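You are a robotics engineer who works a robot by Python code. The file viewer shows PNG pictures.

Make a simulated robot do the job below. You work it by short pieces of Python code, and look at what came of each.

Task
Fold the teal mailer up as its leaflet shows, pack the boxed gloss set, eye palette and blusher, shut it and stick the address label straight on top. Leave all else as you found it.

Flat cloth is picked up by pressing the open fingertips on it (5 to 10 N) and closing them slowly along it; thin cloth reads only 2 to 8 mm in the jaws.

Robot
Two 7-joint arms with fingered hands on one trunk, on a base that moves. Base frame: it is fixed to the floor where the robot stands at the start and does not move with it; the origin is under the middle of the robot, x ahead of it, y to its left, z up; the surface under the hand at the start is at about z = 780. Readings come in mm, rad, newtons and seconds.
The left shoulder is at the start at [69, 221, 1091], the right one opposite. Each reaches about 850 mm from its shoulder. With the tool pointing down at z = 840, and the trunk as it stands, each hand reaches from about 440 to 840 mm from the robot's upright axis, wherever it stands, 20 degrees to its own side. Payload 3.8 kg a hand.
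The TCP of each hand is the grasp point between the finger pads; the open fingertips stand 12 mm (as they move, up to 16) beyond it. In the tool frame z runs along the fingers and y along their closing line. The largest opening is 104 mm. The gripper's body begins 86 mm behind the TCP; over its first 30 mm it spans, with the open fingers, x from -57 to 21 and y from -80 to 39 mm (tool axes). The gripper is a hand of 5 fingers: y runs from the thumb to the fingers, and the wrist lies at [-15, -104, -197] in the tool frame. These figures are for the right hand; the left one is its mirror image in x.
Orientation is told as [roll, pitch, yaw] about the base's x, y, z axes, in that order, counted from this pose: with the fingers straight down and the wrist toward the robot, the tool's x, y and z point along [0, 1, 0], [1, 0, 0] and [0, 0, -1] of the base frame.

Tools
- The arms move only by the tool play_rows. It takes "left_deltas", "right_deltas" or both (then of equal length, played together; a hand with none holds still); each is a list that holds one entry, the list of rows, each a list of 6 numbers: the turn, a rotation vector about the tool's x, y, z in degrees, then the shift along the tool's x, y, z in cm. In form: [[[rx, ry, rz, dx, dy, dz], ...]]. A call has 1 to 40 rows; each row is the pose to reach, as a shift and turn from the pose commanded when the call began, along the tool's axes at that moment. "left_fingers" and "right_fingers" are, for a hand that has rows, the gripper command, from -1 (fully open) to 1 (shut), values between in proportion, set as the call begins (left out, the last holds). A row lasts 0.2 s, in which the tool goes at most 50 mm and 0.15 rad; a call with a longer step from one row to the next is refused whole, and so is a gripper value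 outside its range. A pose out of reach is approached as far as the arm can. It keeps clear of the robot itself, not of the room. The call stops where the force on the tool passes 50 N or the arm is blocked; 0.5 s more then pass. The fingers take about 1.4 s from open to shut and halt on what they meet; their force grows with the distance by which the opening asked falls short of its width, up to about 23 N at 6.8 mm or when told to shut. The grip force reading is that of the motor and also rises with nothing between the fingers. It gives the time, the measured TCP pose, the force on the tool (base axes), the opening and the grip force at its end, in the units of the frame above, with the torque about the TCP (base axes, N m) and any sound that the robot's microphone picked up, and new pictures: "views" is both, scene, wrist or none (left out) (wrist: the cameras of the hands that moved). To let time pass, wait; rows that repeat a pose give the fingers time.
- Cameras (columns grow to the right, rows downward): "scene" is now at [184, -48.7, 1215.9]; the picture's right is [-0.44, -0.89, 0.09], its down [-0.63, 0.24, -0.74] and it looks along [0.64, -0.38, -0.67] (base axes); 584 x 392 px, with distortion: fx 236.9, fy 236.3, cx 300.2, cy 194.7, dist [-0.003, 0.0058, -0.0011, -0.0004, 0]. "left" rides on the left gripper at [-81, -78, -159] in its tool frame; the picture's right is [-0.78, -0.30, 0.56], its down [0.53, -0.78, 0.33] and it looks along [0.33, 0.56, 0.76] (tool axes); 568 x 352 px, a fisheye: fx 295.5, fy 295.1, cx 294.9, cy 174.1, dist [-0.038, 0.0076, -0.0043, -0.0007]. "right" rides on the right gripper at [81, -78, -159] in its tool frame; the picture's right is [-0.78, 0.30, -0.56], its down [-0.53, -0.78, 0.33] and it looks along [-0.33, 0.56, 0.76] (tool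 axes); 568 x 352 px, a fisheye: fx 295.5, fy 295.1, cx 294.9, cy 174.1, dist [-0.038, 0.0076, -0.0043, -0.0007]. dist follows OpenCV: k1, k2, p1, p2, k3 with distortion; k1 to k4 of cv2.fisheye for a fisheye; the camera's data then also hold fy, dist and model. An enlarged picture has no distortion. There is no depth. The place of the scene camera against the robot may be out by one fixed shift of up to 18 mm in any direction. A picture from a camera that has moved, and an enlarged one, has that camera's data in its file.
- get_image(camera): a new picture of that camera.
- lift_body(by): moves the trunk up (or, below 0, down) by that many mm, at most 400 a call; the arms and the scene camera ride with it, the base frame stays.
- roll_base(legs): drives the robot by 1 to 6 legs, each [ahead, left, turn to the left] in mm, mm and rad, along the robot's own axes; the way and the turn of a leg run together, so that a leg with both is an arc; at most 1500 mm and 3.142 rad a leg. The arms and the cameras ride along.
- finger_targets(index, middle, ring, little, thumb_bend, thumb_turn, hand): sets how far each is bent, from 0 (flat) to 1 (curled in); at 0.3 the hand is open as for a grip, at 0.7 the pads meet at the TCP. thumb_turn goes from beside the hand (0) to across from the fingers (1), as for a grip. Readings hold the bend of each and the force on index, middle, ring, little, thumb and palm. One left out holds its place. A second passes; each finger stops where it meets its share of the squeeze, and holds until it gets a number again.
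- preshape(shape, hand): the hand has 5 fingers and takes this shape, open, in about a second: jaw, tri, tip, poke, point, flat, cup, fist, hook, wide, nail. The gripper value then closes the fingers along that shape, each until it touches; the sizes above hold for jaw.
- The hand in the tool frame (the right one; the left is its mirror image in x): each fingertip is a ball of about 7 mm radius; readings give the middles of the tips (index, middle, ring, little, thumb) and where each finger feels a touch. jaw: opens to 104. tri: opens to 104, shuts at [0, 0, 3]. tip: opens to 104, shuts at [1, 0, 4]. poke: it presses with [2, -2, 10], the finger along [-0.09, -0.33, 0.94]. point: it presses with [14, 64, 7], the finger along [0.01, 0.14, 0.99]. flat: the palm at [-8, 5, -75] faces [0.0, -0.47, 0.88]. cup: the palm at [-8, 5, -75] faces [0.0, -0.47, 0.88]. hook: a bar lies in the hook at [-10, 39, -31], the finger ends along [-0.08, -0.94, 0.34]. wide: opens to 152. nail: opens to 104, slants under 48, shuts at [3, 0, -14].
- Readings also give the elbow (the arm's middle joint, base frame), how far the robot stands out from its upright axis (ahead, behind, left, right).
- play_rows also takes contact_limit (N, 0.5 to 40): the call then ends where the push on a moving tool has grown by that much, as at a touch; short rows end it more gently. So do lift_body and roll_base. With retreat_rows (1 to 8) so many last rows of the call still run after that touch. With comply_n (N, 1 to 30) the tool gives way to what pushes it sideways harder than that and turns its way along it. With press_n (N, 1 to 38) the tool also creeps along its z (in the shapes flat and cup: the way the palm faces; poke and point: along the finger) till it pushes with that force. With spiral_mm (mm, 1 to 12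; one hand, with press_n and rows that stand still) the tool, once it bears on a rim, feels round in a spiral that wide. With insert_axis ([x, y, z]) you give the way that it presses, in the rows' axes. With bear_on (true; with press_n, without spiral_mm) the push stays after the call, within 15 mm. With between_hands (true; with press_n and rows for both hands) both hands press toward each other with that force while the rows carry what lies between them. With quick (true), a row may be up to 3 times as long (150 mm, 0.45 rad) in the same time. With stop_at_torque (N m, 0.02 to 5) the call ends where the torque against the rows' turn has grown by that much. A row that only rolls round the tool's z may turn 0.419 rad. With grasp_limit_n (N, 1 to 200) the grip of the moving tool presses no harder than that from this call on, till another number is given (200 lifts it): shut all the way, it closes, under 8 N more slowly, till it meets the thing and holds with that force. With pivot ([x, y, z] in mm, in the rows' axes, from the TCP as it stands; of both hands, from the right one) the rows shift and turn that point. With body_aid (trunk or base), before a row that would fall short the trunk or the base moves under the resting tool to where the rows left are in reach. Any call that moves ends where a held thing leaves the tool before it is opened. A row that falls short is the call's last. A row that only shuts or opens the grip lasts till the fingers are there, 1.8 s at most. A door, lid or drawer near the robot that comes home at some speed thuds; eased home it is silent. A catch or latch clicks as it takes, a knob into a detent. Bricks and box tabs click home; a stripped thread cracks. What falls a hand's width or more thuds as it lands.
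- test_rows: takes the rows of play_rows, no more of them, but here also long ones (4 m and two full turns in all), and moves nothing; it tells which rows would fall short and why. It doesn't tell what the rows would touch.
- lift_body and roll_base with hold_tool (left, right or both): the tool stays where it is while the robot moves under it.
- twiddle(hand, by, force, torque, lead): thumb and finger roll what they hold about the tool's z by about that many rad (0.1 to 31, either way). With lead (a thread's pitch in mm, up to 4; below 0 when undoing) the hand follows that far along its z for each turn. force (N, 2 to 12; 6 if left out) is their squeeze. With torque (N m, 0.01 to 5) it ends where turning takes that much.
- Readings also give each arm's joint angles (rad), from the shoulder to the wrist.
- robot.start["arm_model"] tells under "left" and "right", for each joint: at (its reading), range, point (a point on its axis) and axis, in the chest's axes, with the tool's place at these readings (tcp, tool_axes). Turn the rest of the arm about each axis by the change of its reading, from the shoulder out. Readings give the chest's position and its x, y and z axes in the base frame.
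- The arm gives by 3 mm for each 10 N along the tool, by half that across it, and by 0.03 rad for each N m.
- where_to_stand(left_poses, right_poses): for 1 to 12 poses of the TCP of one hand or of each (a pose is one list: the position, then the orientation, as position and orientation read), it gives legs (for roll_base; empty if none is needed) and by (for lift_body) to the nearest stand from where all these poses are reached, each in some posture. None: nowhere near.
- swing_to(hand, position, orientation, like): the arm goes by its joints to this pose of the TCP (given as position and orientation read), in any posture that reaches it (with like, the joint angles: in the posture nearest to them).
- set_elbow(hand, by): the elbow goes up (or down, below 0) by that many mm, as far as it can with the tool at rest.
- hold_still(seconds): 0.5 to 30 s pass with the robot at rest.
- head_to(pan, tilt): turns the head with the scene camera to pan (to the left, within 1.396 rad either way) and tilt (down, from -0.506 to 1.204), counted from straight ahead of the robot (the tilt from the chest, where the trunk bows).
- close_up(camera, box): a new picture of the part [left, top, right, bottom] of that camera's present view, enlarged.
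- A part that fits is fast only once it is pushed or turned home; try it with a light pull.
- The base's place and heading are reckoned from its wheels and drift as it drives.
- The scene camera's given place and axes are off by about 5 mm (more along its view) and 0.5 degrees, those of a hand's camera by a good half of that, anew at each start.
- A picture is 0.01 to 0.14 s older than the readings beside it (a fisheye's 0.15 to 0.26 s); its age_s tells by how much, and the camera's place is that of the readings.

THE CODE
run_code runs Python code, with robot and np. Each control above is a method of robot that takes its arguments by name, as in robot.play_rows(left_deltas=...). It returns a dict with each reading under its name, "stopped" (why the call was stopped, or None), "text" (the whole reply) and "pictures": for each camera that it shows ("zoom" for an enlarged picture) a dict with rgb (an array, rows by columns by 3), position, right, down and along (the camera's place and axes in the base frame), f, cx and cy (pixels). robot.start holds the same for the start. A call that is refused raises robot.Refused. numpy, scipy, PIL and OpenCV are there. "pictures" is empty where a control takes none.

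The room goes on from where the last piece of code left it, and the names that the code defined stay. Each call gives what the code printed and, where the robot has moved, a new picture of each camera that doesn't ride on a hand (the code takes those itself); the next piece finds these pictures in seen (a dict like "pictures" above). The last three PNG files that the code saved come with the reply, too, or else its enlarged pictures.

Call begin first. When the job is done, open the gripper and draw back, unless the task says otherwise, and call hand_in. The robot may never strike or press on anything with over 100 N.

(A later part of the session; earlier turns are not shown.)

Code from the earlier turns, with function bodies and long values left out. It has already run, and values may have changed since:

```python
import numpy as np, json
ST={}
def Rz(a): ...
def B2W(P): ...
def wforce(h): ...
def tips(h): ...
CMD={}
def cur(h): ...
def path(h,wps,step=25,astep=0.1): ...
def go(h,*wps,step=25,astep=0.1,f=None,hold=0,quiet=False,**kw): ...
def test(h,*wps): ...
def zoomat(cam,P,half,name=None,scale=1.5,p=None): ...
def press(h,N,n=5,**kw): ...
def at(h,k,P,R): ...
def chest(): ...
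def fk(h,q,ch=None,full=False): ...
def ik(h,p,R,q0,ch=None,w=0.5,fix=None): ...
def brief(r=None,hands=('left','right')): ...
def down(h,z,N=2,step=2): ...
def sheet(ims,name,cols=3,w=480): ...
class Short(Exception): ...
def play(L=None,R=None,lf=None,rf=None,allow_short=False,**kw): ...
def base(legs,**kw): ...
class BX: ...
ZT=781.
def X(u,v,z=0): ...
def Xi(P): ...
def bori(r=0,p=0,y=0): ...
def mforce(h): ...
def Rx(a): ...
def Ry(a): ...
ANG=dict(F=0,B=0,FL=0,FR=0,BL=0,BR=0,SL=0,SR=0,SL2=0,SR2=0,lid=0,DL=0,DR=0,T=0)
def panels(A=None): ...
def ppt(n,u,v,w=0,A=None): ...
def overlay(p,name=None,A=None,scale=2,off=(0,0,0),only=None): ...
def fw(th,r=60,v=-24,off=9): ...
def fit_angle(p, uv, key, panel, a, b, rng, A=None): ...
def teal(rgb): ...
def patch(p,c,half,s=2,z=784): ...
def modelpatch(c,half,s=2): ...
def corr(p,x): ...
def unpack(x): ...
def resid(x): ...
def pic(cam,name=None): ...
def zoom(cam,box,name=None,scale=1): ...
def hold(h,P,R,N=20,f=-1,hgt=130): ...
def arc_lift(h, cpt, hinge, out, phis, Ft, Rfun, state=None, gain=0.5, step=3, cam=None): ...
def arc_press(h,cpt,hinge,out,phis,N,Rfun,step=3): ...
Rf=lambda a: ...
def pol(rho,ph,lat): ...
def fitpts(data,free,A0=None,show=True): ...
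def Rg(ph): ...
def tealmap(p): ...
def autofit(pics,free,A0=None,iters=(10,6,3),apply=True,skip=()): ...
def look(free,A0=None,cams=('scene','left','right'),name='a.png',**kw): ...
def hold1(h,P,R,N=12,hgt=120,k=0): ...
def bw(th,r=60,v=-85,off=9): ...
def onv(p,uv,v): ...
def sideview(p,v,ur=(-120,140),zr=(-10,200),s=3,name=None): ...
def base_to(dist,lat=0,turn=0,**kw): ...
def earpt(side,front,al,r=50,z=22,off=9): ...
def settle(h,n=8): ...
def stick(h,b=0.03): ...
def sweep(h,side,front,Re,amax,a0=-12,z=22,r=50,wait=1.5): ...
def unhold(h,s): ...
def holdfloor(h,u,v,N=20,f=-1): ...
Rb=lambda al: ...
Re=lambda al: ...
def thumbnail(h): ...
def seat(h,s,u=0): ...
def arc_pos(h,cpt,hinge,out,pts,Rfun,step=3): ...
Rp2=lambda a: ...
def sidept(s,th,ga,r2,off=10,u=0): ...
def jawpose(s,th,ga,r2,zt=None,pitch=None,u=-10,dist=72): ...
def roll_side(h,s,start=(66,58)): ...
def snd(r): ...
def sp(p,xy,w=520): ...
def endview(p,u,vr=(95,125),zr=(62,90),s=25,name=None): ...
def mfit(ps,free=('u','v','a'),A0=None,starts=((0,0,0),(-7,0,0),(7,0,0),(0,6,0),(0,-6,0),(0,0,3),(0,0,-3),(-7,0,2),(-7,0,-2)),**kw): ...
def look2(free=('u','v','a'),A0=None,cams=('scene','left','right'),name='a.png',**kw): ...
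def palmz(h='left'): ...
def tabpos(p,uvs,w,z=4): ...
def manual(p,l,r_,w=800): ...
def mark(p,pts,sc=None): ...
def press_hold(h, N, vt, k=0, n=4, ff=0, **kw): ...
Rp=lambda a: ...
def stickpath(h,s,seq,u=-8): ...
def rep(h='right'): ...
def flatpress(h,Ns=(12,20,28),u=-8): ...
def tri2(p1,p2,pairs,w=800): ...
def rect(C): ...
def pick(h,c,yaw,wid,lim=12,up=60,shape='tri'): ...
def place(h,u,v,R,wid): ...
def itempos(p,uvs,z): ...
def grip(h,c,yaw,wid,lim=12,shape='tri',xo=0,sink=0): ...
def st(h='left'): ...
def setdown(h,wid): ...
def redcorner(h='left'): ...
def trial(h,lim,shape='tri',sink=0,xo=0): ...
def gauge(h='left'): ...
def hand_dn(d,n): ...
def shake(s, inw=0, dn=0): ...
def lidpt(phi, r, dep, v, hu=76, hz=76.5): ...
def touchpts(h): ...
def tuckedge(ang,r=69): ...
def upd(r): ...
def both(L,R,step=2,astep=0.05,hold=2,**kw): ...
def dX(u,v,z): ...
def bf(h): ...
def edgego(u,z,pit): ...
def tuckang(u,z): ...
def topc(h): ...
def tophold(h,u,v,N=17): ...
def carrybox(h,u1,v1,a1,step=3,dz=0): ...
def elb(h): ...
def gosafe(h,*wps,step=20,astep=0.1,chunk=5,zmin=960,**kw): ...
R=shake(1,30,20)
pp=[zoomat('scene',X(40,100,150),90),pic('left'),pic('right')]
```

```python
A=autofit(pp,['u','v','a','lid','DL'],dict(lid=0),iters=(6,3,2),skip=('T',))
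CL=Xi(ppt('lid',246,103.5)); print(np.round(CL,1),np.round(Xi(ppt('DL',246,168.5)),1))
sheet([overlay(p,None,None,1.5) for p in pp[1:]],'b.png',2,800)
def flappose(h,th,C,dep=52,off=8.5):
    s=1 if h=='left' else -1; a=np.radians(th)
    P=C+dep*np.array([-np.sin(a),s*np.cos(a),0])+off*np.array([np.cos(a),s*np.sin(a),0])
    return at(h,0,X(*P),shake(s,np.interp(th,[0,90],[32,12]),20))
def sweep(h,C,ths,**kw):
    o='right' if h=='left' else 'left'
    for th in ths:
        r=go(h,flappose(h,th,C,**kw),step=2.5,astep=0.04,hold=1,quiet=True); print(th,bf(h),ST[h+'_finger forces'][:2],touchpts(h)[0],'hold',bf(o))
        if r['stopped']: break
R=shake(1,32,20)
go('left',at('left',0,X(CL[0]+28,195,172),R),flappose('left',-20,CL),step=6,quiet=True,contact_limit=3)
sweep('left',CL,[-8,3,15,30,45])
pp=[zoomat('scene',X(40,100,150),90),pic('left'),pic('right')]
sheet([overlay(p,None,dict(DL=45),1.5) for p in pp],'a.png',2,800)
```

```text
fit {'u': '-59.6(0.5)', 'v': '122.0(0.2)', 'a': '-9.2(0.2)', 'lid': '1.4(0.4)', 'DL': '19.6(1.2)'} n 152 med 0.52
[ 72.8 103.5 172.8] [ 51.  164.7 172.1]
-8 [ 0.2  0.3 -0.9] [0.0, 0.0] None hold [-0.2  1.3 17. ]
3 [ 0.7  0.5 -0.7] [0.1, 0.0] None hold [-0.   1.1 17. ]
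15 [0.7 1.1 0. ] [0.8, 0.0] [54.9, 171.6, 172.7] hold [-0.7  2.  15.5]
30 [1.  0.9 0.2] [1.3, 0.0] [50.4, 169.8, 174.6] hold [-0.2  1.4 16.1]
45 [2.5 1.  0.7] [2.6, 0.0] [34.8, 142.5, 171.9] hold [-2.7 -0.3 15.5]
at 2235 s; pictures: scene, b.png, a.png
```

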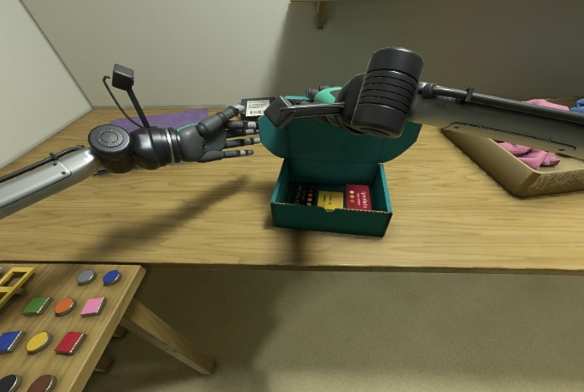

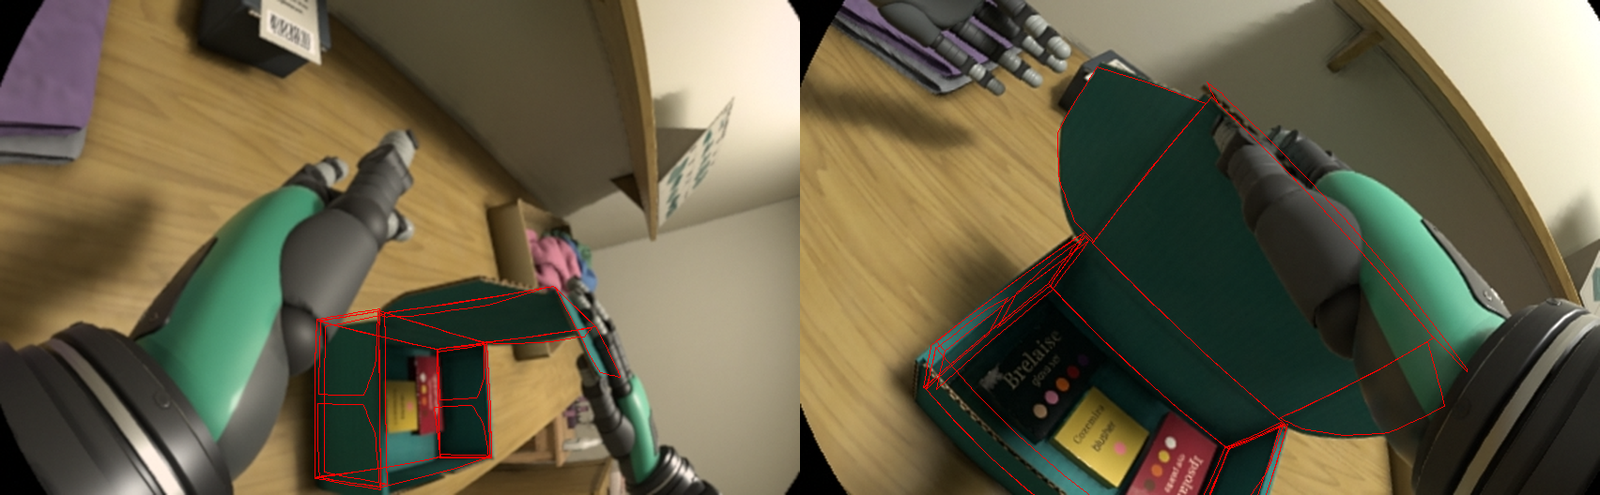

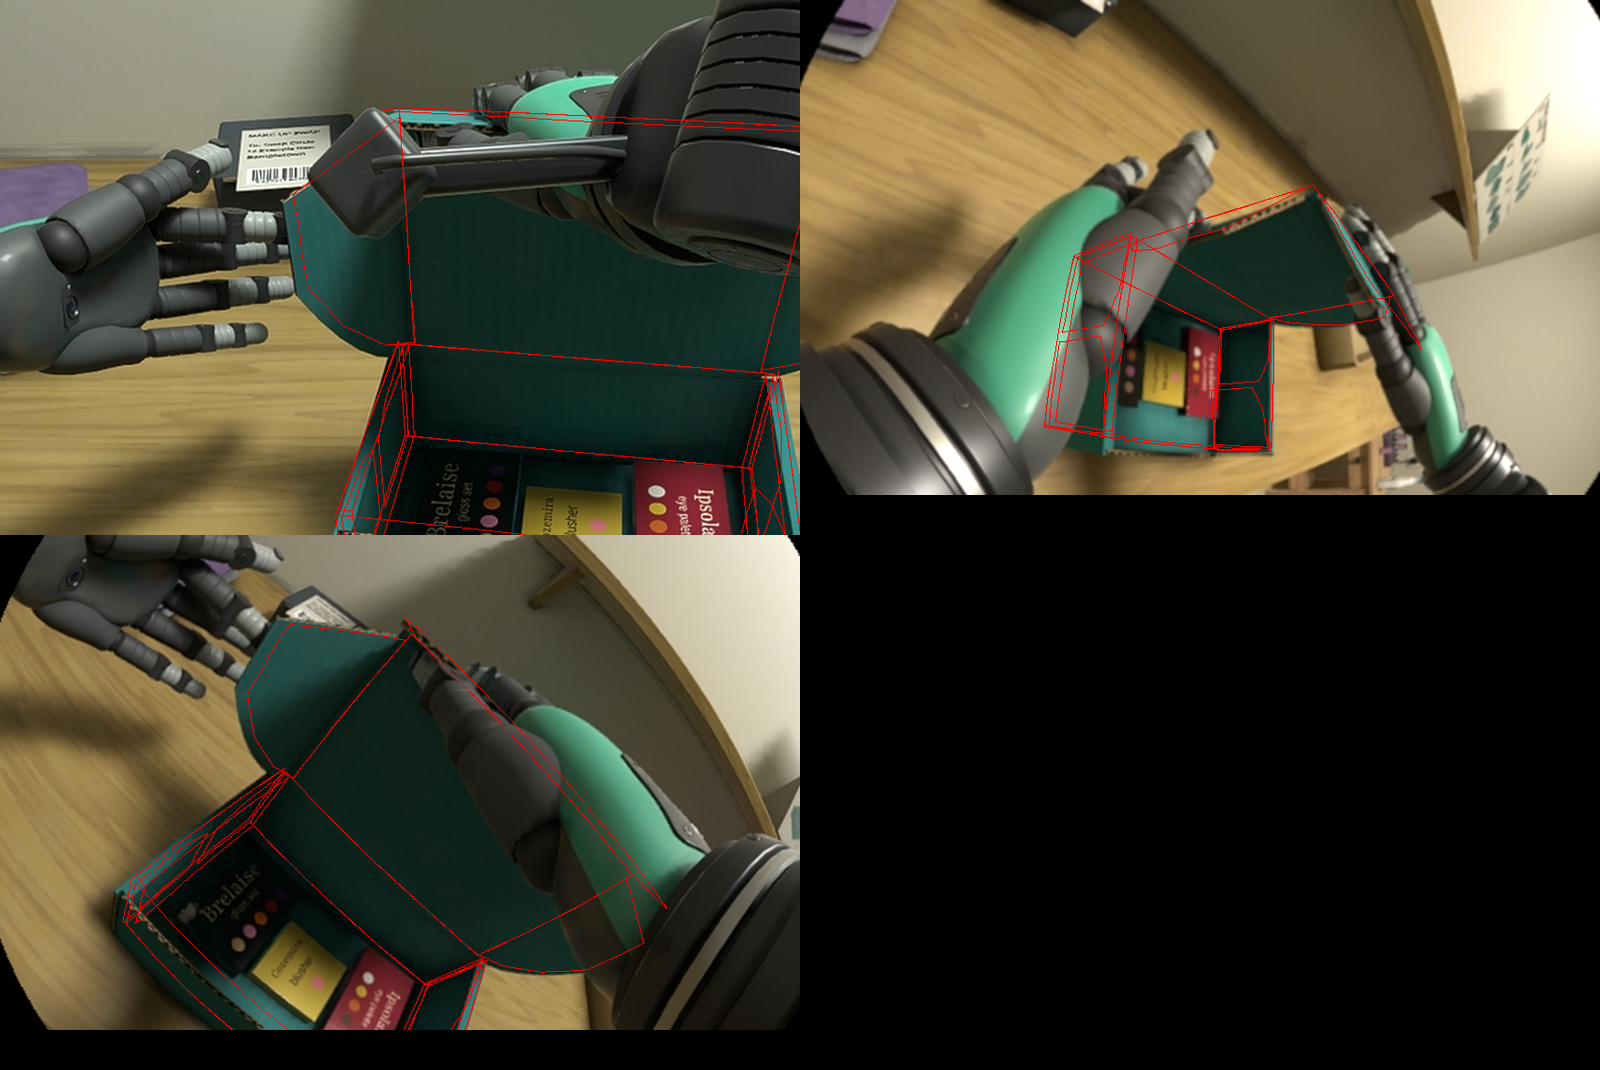

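```python
sweep('left',CL,[58,70,82,92],dep=50)
print(np.round(Xi(tips('left')[0]),1))
pp=[zoomat('scene',X(40,100,150),90),pic('left'),pic('right')]
sheet([overlay(p,None,dict(DL=90),1.5) for p in pp],'a.png',2,800)
```

```text
58 [1.6 3.5 1.8] [2.7, 0.0] [31.0, 136.2, 170.9] hold [-0.9 -0.2 17.1]
70 [-0.1  2.5 -0.7] [2.7, 0.1] [23.8, 126.1, 172.7] hold [-0.8  0.1 16. ]
82 [-0.6  2.7  0.4] [2.3, 0.0] [23.4, 116.8, 173.1] hold [-0.6  0.4 15.7]
92 [-0.1  2.2  0. ] [2.2, 0.0] [21.4, 107.9, 172.2] hold [ 0.4  1.5 15.9]
[ 22.6 112.4 173.1]
at 2242 s; pictures: scene, a.png
```

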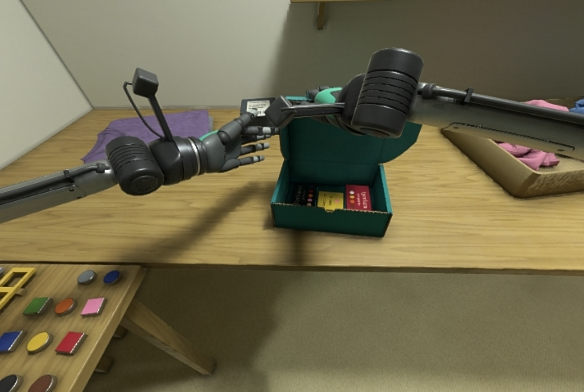

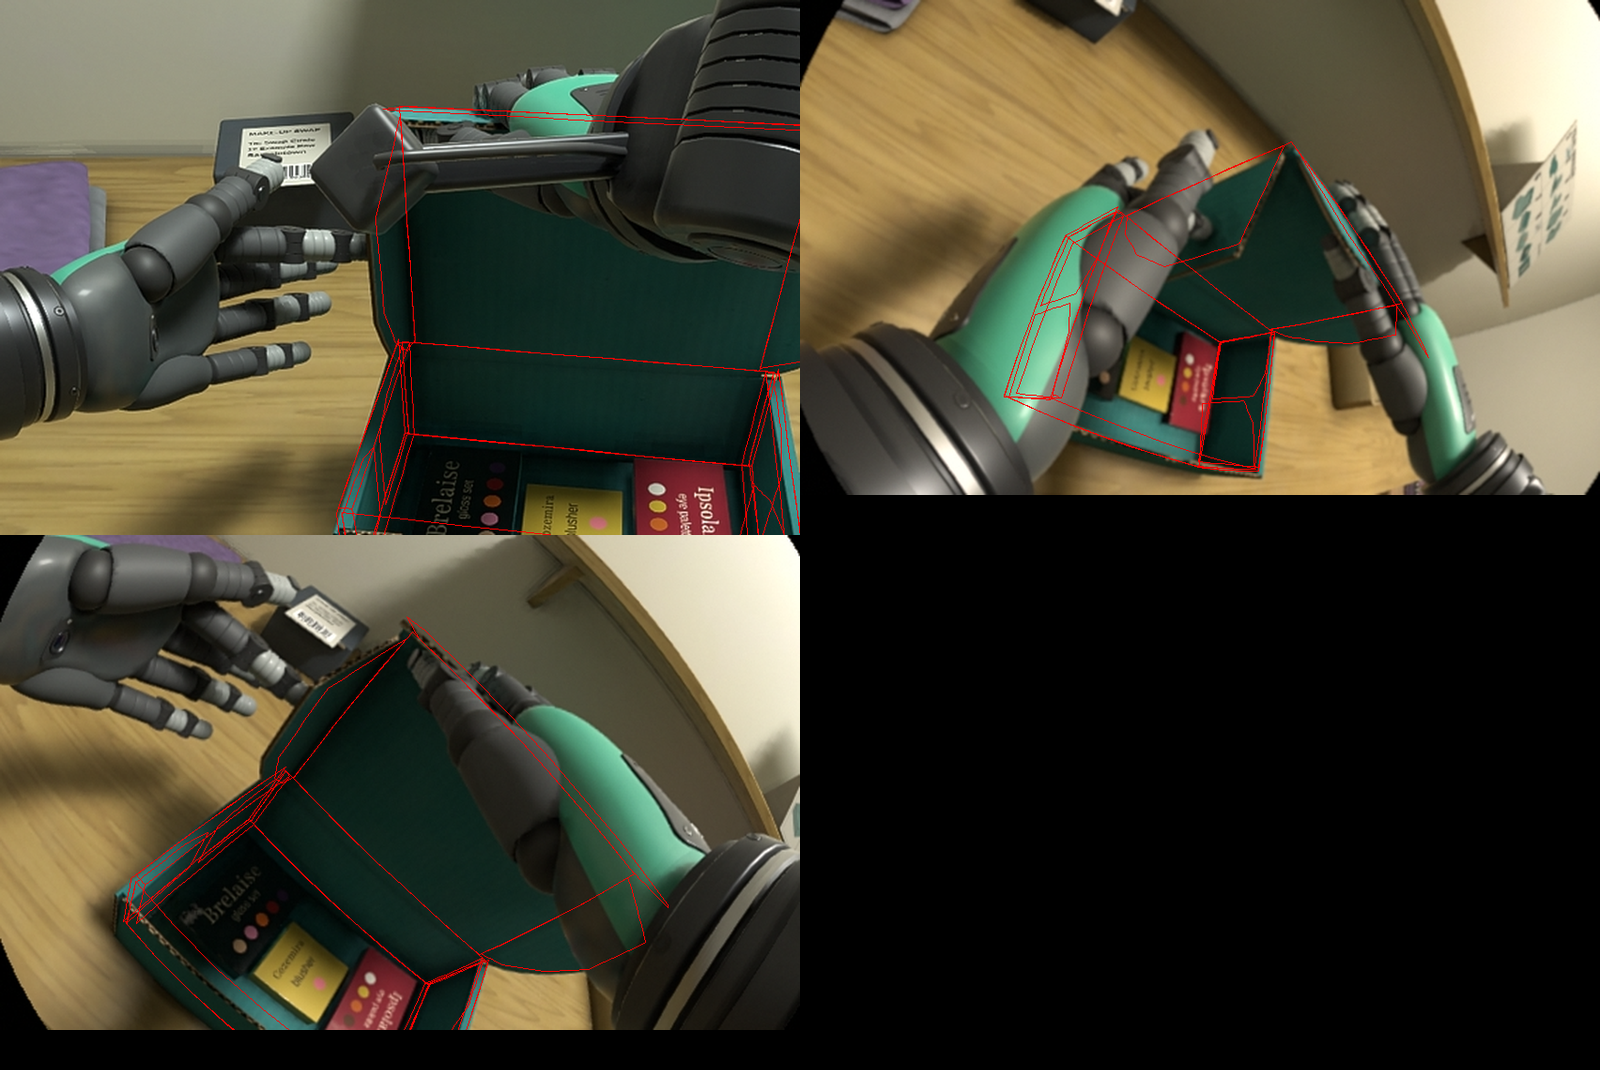

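```python
sweep('left',CL,[96],dep=50)
sweep('left',CL,[80,62,45],dep=52)
go('left',at('left',0,X(30,215,180),shake(1,25,20)),step=8,quiet=True)
for k in range(8):
    p0,R0=cur('right'); f=bf('right')[2]
    if f<1.5: break
    go('right',p0+[0,0,min(5,max(1,f*0.8))],step=1.5,hold=2,quiet=True); print(bf('right'),ST['right_finger forces'])
for tt in (0.1,0.2,0.3):
    upd(robot.finger_targets(thumb_turn=tt,hand='right')); settle('right'); print(tt,ST['right_finger forces'],np.round(Xi(tips('right')[4]),1),bf('right'))
pp=[pic('left'),pic('right')]
sheet([overlay(p,None,dict(DL=62,T=75),1.5) for p in pp],'a.png',2,800)
```

```text
96 [ 0.3  1.4 -0.1] [1.9, 0.1] [22.2, 102.6, 172.1] hold [-0.6  0.6 16.8]
80 [ 0.3  0.1 -0.4] [0.7, 0.0] [21.6, 114.4, 172.0] hold [ 0.5  0.1 17.6]
62 [ 1.  -0.2  0.1] [0.1, 0.0] [28.8, 127.9, 171.2] hold [-0.9  0.3 15.4]
45 [ 0.   0.7 -0.1] [0.0, 0.0] [41.5, 140.5, 171.4] hold [-0.5  0.3 15.9]
[ 0.5  0.5 12.9] [32.0, 0.1, 0.0, 0.0, 20.0, 0.0]
[ 0.2 -0.1  9.1] [31.4, 0.0, 0.0, 0.0, 23.3, 0.1]
[0.1 0.4 6. ] [24.5, 0.1, 0.1, 0.1, 19.3, 0.0]
[0.1 0.3 1.8] [20.2, 0.0, 0.0, 0.0, 18.9, 0.1]
[ 0.2 -1.1  0.2] [17.8, 0.0, 0.0, 0.1, 17.3, 0.0]
0.1 [10.5, 0.0, 0.0, 0.0, 9.0, 0.0] [ 16.4  75.  241. ] [-0.   0.8  1.2]
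0.2 [6.4, 0.0, 0.0, 0.0, 4.9, 0.0] [ 16.4  74.2 239.2] [0.1 1.7 1.2]
0.3 [4.4, 0.0, 0.1, 0.0, 2.6, 0.1] [ 17.1  71.7 237.7] [0.7 1.1 1.5]
at 2264 s; pictures: scene, a.png
```

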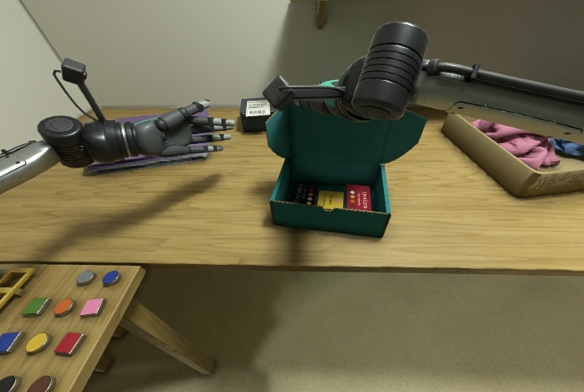

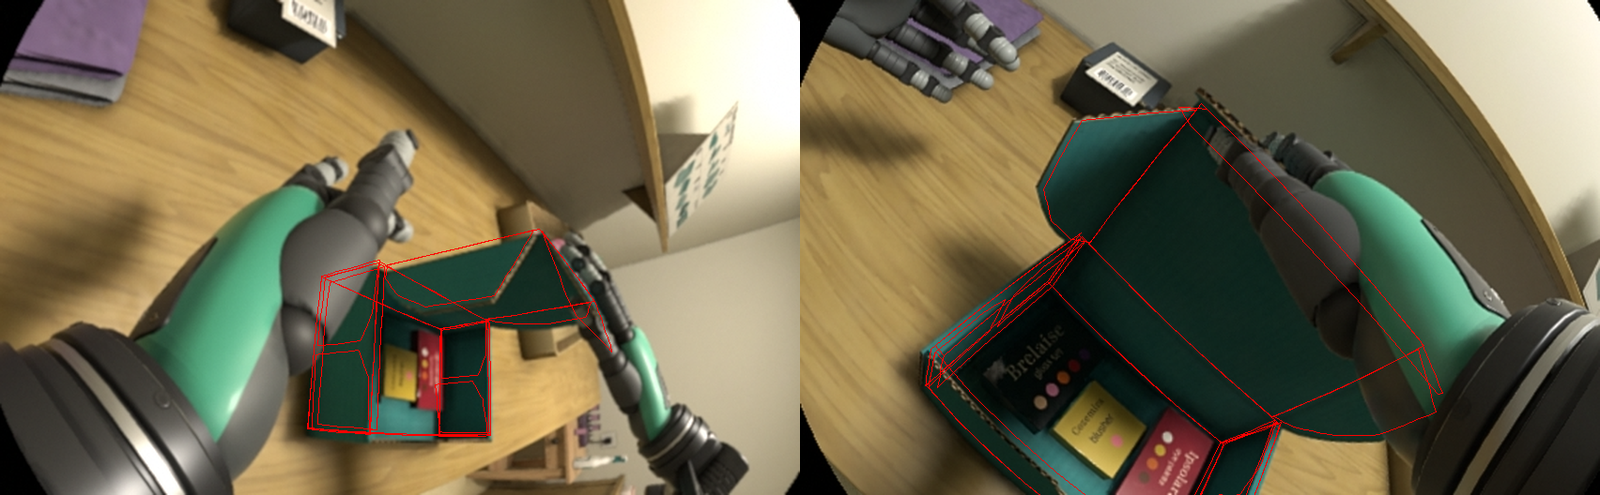

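```python
for tt in (0.45,0.6):
    upd(robot.finger_targets(thumb_turn=tt,hand='right')); settle('right'); print(tt,ST['right_finger forces'],np.round(Xi(tips('right')[4]),1),bf('right'))
p0,R0=cur('right')
r=go('right',p0+dX(-10,0,10),step=2,hold=1,quiet=True); print(ST['right_finger forces'],bf('right'),touchpts('right'))
pp=[zoomat('left',X(40,60,235),70),zoomat('right',X(40,70,235),110)]
sheet(pp,'a.png',2,800)
```

```text
0.45 [1.8, 0.1, 0.1, 0.0, 0.2, 0.0] [ 18.6  68.5 232.3] [ 0.3 -0.1  1.6]
0.6 [2.1, 0.1, 0.0, 0.1, 0.7, 0.0] [ 18.3  66.7 233.4] [0.2 0.1 1.6]
t=2269 stop=stopped in row 7 (right hand): the held thing left the tool; the commanded pose is now the measured one
 right p=[-67.1 143.8 969.5] o=[  0.3 -17.7   8.9] F=[ 0.3 -0.3  0.9] open=34.9 ff=[0.6, 0.0, 0.1, 0.1, 0.5, 0.0]
[0.6, 0.0, 0.1, 0.1, 0.5, 0.0] [ 0.3 -0.3  0.9] [[59.7, 56.8, 229.3], None, None, None, [-4.5, 49.5, 257.3]]
at 2269 s; pictures: scene, a.png
```

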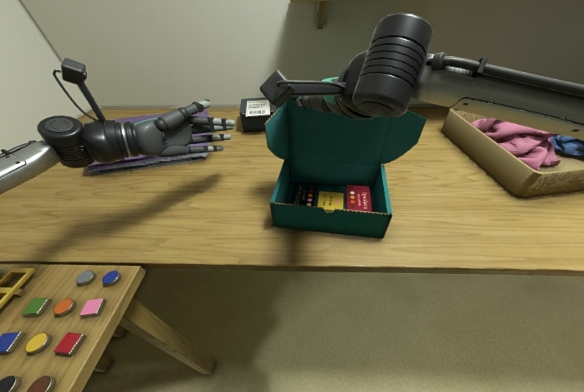

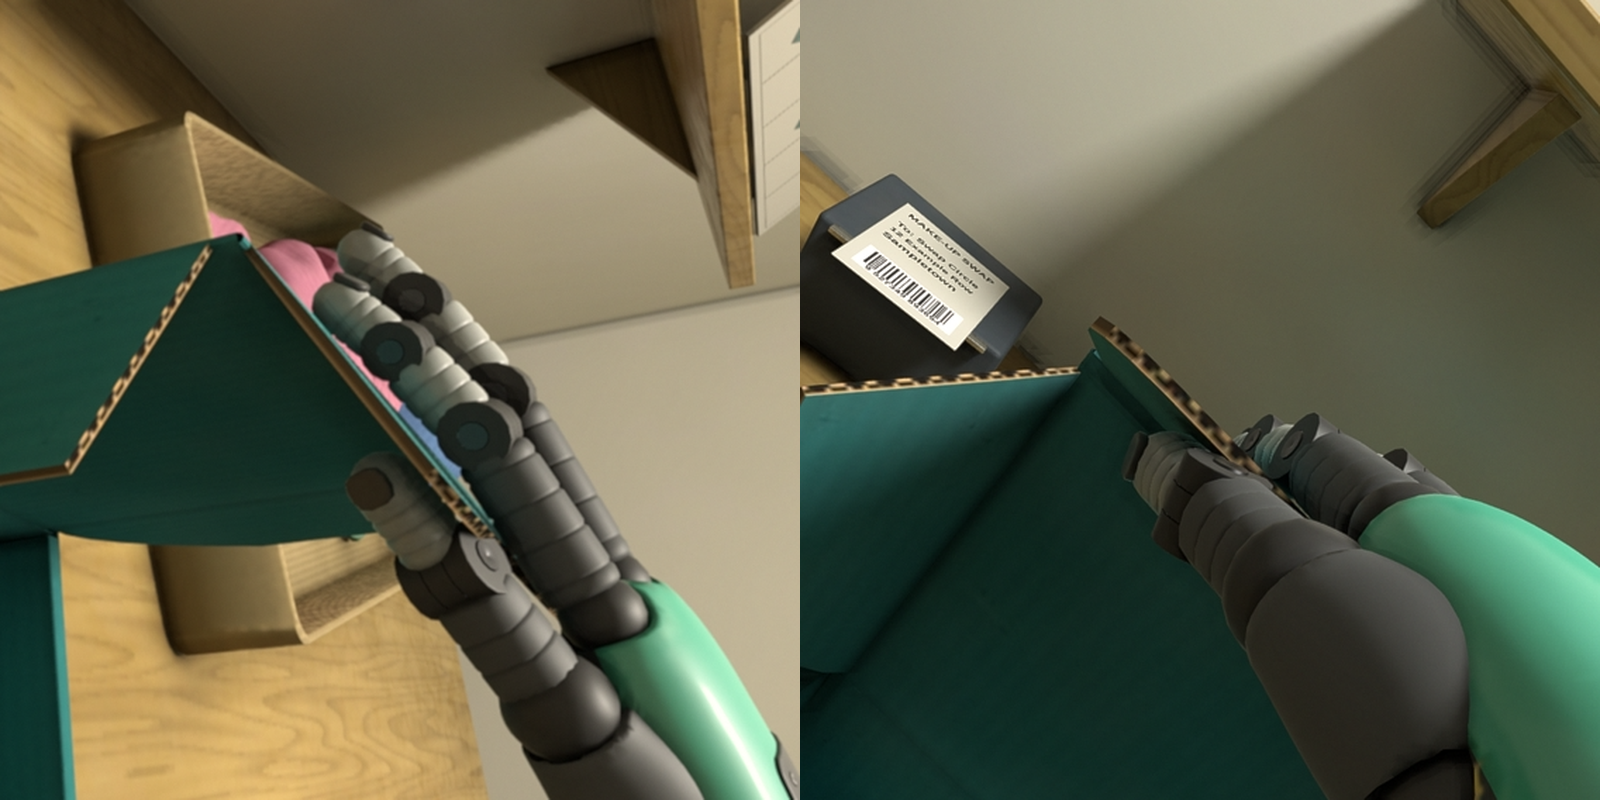

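```python
CMD.pop('right',None); p0,R0=cur('right')
r=go('right',p0+dX(-30,0,13),step=2,hold=1,quiet=True); print(ST['right_finger forces'],bf('right'),touchpts('right'))
CMD.pop('right',None); p0,R0=cur('right')
r=go('right',p0+dX(-45,0,25),step=4,hold=1,quiet=True); print(ST['right_finger forces'],bf('right'),touchpts('right'),np.round(Xi(tips('right'))))
go('right',(X(-130,-120,290),bori(0,-25,25)),step=15,quiet=True)
upd(robot.preshape(shape='flat',hand='right')); upd(robot.finger_targets(index=0.3,hand='right')); settle('right'); print(ST['right_fingertips'])
R=shake(-1,30,20)
gosafe('right',at('right',0,X(-10,-235,230),R),at('right',0,X(60,-225,185),R))
pp=[zoomat('scene',X(20,0,120),110),pic('left'),pic('right')]
sheet([overlay(p,None,dict(DL=62,T=72,DR=0),1.5) for p in pp],'a.png',2,800)
```

```text
t=2270 stop=stopped in row 2 (right hand): the held thing left the tool; the commanded pose is now the measured one
 right p=[-67.  143.8 969.1] o=[  0.4 -17.6   9.1] F=[ 0.2 -0.7  0.1] open=34.0 ff=[0.7, 0.0, 0.0, 0.0, 0.2, 0.0]
[0.7, 0.0, 0.0, 0.0, 0.2, 0.0] [ 0.3 -0.6  0.1] [[60.1, 57.5, 228.9], None, None, None, None]
[0.1, 0.0, 0.0, 0.0, 0.0, 0.0] [-0.1 -0.9  0. ] [[14.6, 58.0, 253.7], None, None, None, None] [[ 17.  57. 258.]
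 [ 37.  40. 264.]
 [ 35.  16. 266.]
 [ 19. -13. 271.]
 [-31.  64. 260.]]
[[4.9, 54.1, 3.9], [-10.6, 106.0, -20.1], [-33.2, 97.4, -24.4], [-55.4, 75.9, -36.8], [40.1, 56.1, -47.5]]
right elbow [-542. -335. 1032.] [1.312, 1.326, -1.185, 1.656, 2.791, -0.602, 0.424]
at 2287 s; pictures: scene, a.png
```

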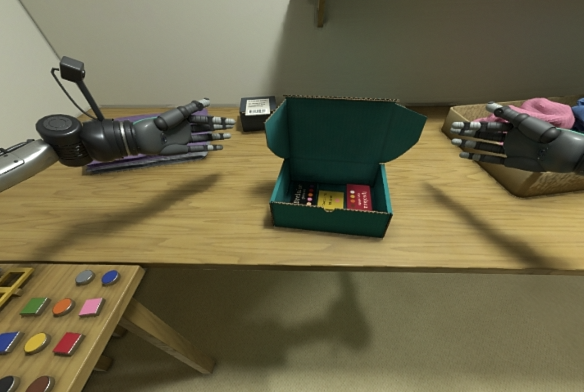

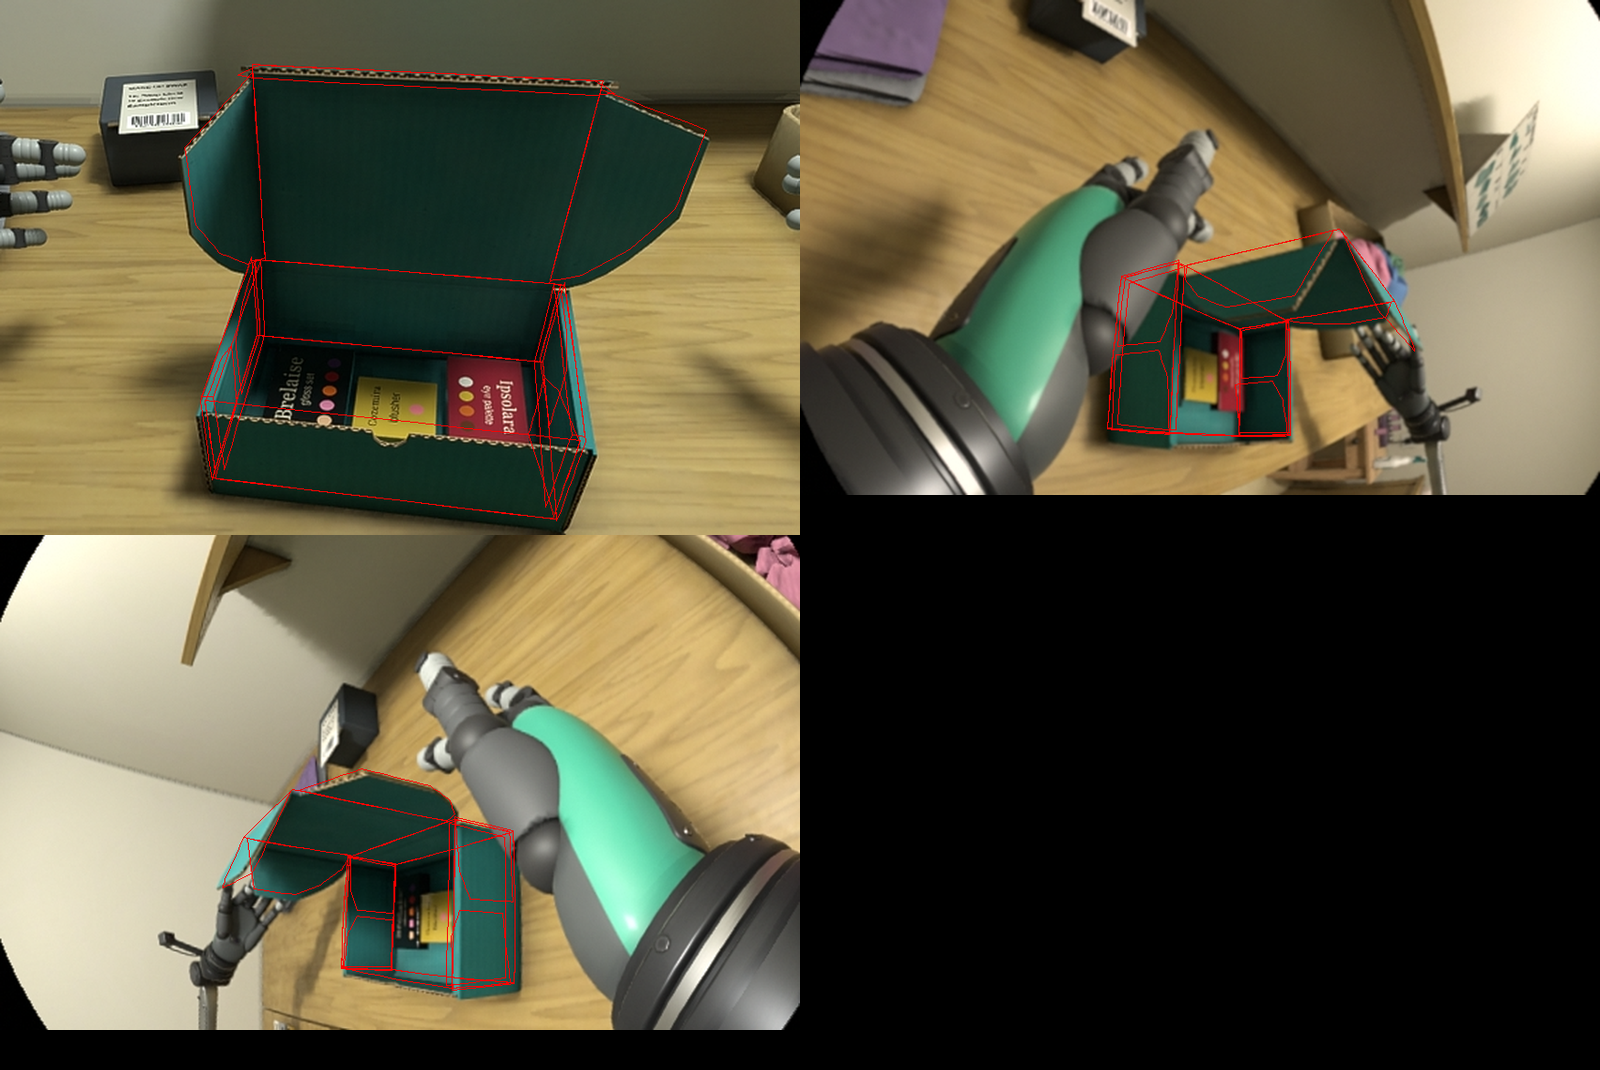

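```python
manual(pp[0],(200,414),(594,454))
BX.u+=1.5
A=autofit(pp,['v','a','lid','T','DL','DR'],dict(lid=0,T=72,DL=62,DR=0),iters=(4,3,2))
CRs=Xi(ppt('lid',298,0)); print(np.round(CRs,1),np.round(Xi(ppt('T',367,0)),1))
sheet([overlay(p,None,None,1.5) for p in pp],'b.png',2,800)
go('right',at('right',0,X(40,-250,190),shake(-1,30,20)),step=10,quiet=True)
upd(robot.preshape(shape='flat',hand='left')); settle('left')
t=np.array(ST['left_fingertips']); c=(t[3]+t[4])/2; R=bori(0,-19,12.5)
gosafe('left',(X(-10,215,270)-shake(1,25,10)@c,shake(1,25,10)),(X(0,150,310)-bori(0,-22,-10)@c,bori(0,-22,-10)),(X(CRs[0]-3,-10,285)-R@c,R))
pp=[pic('left'),pic('right')]
sheet([overlay(p,None,None,1.5) for p in pp],'a.png',2,800)
```

```text
manual -70.0 120.8 -8.7 len 229.9
fit {'v': '119.8(0.3)', 'a': '-7.4(0.2)', 'lid': '-0.6(0.2)', 'T': '66.9(0.9)', 'DL': '59.1(1.1)', 'DR': '5.0(1.0)'} n 260 med 0.59
[ 76.3   0.  224.8] [ 13.    0.  252.1]
left elbow [-281.  399. 1083.] [1.812, 0.215, -1.328, 1.559, 0.597, -1.669, 1.339]
at 2300 s; pictures: scene, b.png, a.png
```

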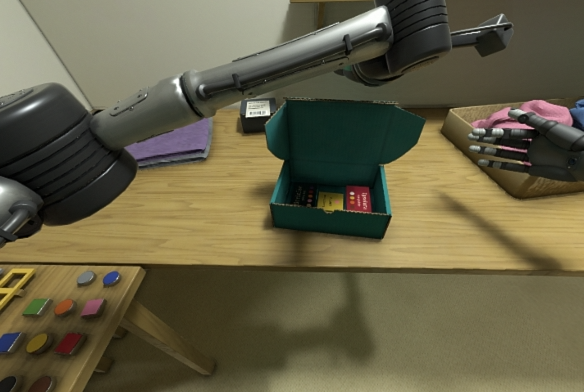

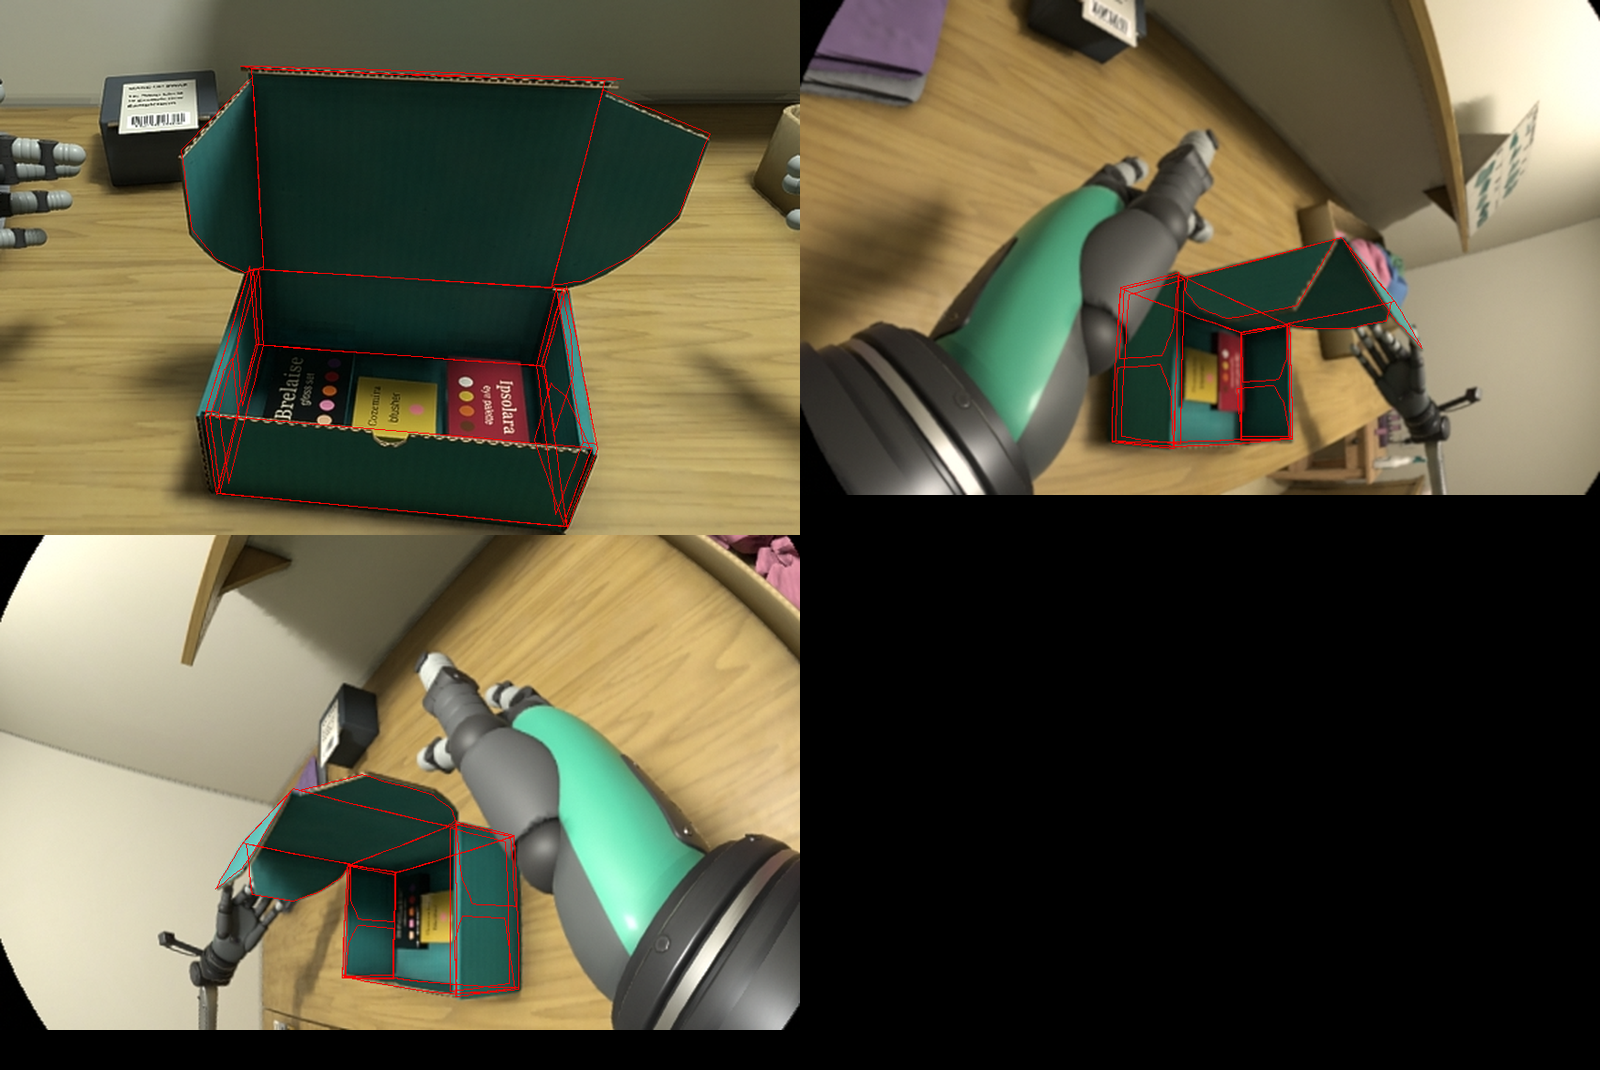

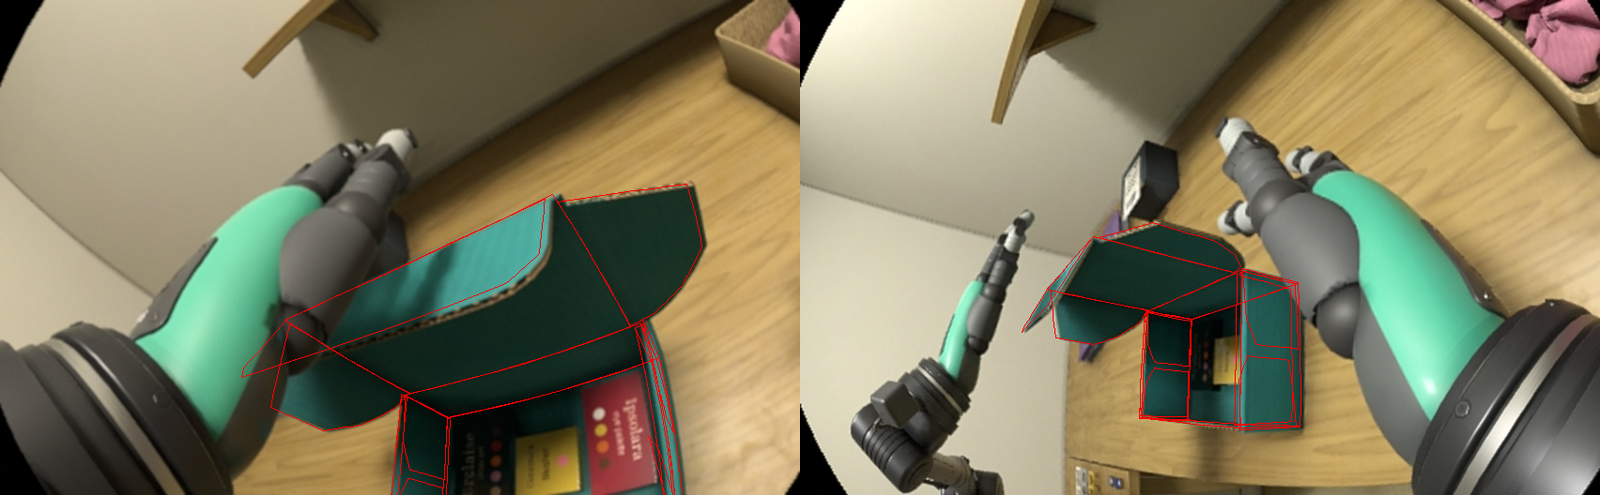

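```python
def tophold(h,u,v,N=16,pit=-14):
    s=1 if h=='left' else -1
    R=bori(0,pit,12.5*s); t=np.array(ST[h+'_fingertips']); c=(t[3]+t[4])/2
    go(h,(X(u,v,262)-R@c,R),step=6,astep=0.04,hold=1,quiet=True)
    for z in (245,236,231,226,222,218,214,210):
        go(h,(X(u,v,z)-R@c,R),step=1.5,hold=2,quiet=True); print(z,bf(h),ST[h+'_finger forces'],touchpts(h))
        if bf(h)[2]>N-1.5: break
    print(np.round(Xi(tips(h)),1))
tophold('left',71,-10)
pp=[pic('left'),pic('right')]
sheet([overlay(p,None,dict(T=88),1.5) for p in pp],'a.png',2,800)
```

```text
245 [-0.2  0.4 -0. ] [0.0, 0.0, 0.0, 0.1, 0.1, 0.0] [[78.5, -20.4, 194.4], None, None, None, None]
236 [-0.9  0.1  1.1] [0.0, 0.0, 0.0, 0.1, 0.3, 0.1] [None, None, None, None, [10.0, -55.5, 243.5]]
231 [-0.1  0.3  2.7] [0.0, 0.0, 0.0, 2.3, 0.3, 0.0] [None, None, None, [70.8, 38.7, 225.0], [13.3, -55.4, 239.2]]
226 [-0.1  0.6  7.2] [0.1, 0.0, 0.0, 6.1, 0.8, 0.0] [None, None, None, [70.3, 38.6, 227.3], [68.9, -59.0, 227.8]]
222 [-0.4  1.  10.9] [0.0, 0.0, 0.1, 8.7, 1.4, 0.1] [None, None, None, [68.3, 39.0, 227.0], [65.2, -59.3, 227.0]]
218 [-0.4 -0.   8.9] [0.0, 0.0, 0.0, 5.7, 2.3, 0.0] [None, None, None, [56.5, 35.1, 225.7], [47.1, -54.3, 227.5]]
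214 [-1.1  0.8 12.7] [0.1, 0.0, 0.0, 5.1, 8.4, 0.1] [None, None, None, [55.1, 35.2, 225.6], [48.6, -56.2, 225.9]]
210 [-2.6  1.  17.4] [0.0, 0.0, 0.0, 4.7, 12.7, 0.0] [None, None, None, [54.0, 34.0, 223.1], [49.9, -56.8, 224.1]]
[[106.8 -21.6 212.9]
 [111.4   3.  211.9]
 [ 99.4  23.  212.8]
 [ 71.1  38.7 220. ]
 [ 70.4 -59.6 225.8]]
at 2315 s; pictures: scene, a.png
```

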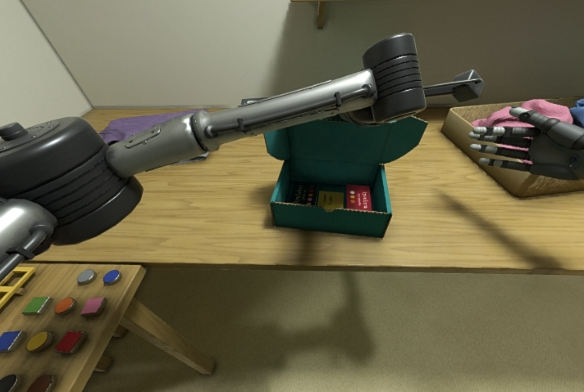

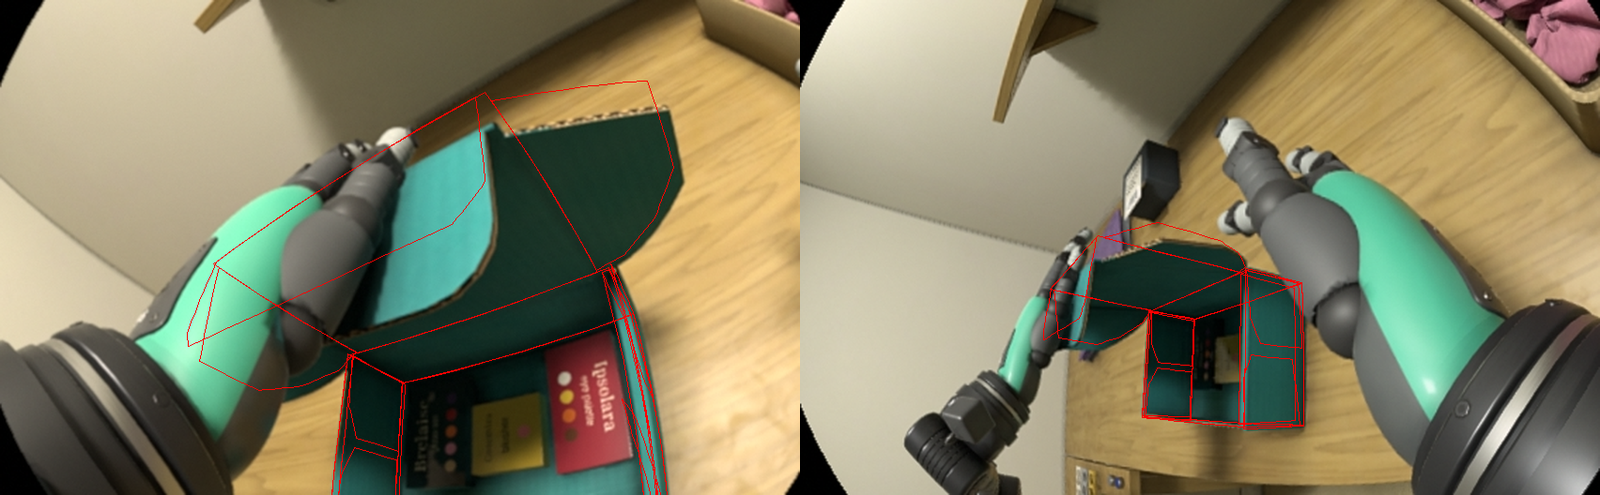

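```python
p0,R0=cur('left'); go('left',p0+dX(10,0,1),p0+dX(20,0,1.5),step=1.5,hold=2,quiet=True); print(bf('left'),ST['left_finger forces'],touchpts('left'))
go('right',at('right',0,X(95,-212,172),shake(-1,32,20)),step=10,quiet=True,hold=1)
pp=[pic('left'),pic('right')]
A=autofit(pp,['lid','DR'],dict(lid=1,DR=2,T=90),iters=(6,3,2),skip=('T',))
CRt=Xi(ppt('lid',246,-103.5)); print(np.round(CRt,1),np.round(Xi(ppt('DR',246,-168.5)),1))
sheet([overlay(p,None,dict(T=92),1.5) for p in pp],'a.png',2,800)
```

```text
[-0.3  1.2 17.4] [0.1, 0.0, 0.0, 3.7, 13.5, 0.0] [None, None, None, [72.8, 32.9, 227.0], [68.4, -57.5, 227.4]]
fit {'lid': '2.1(0.4)', 'DR': '3.4(0.8)'} n 105 med 0.81
[  71.7 -103.5  172.7] [  67.8 -168.4  172.6]
at 2321 s; pictures: scene, a.png
```

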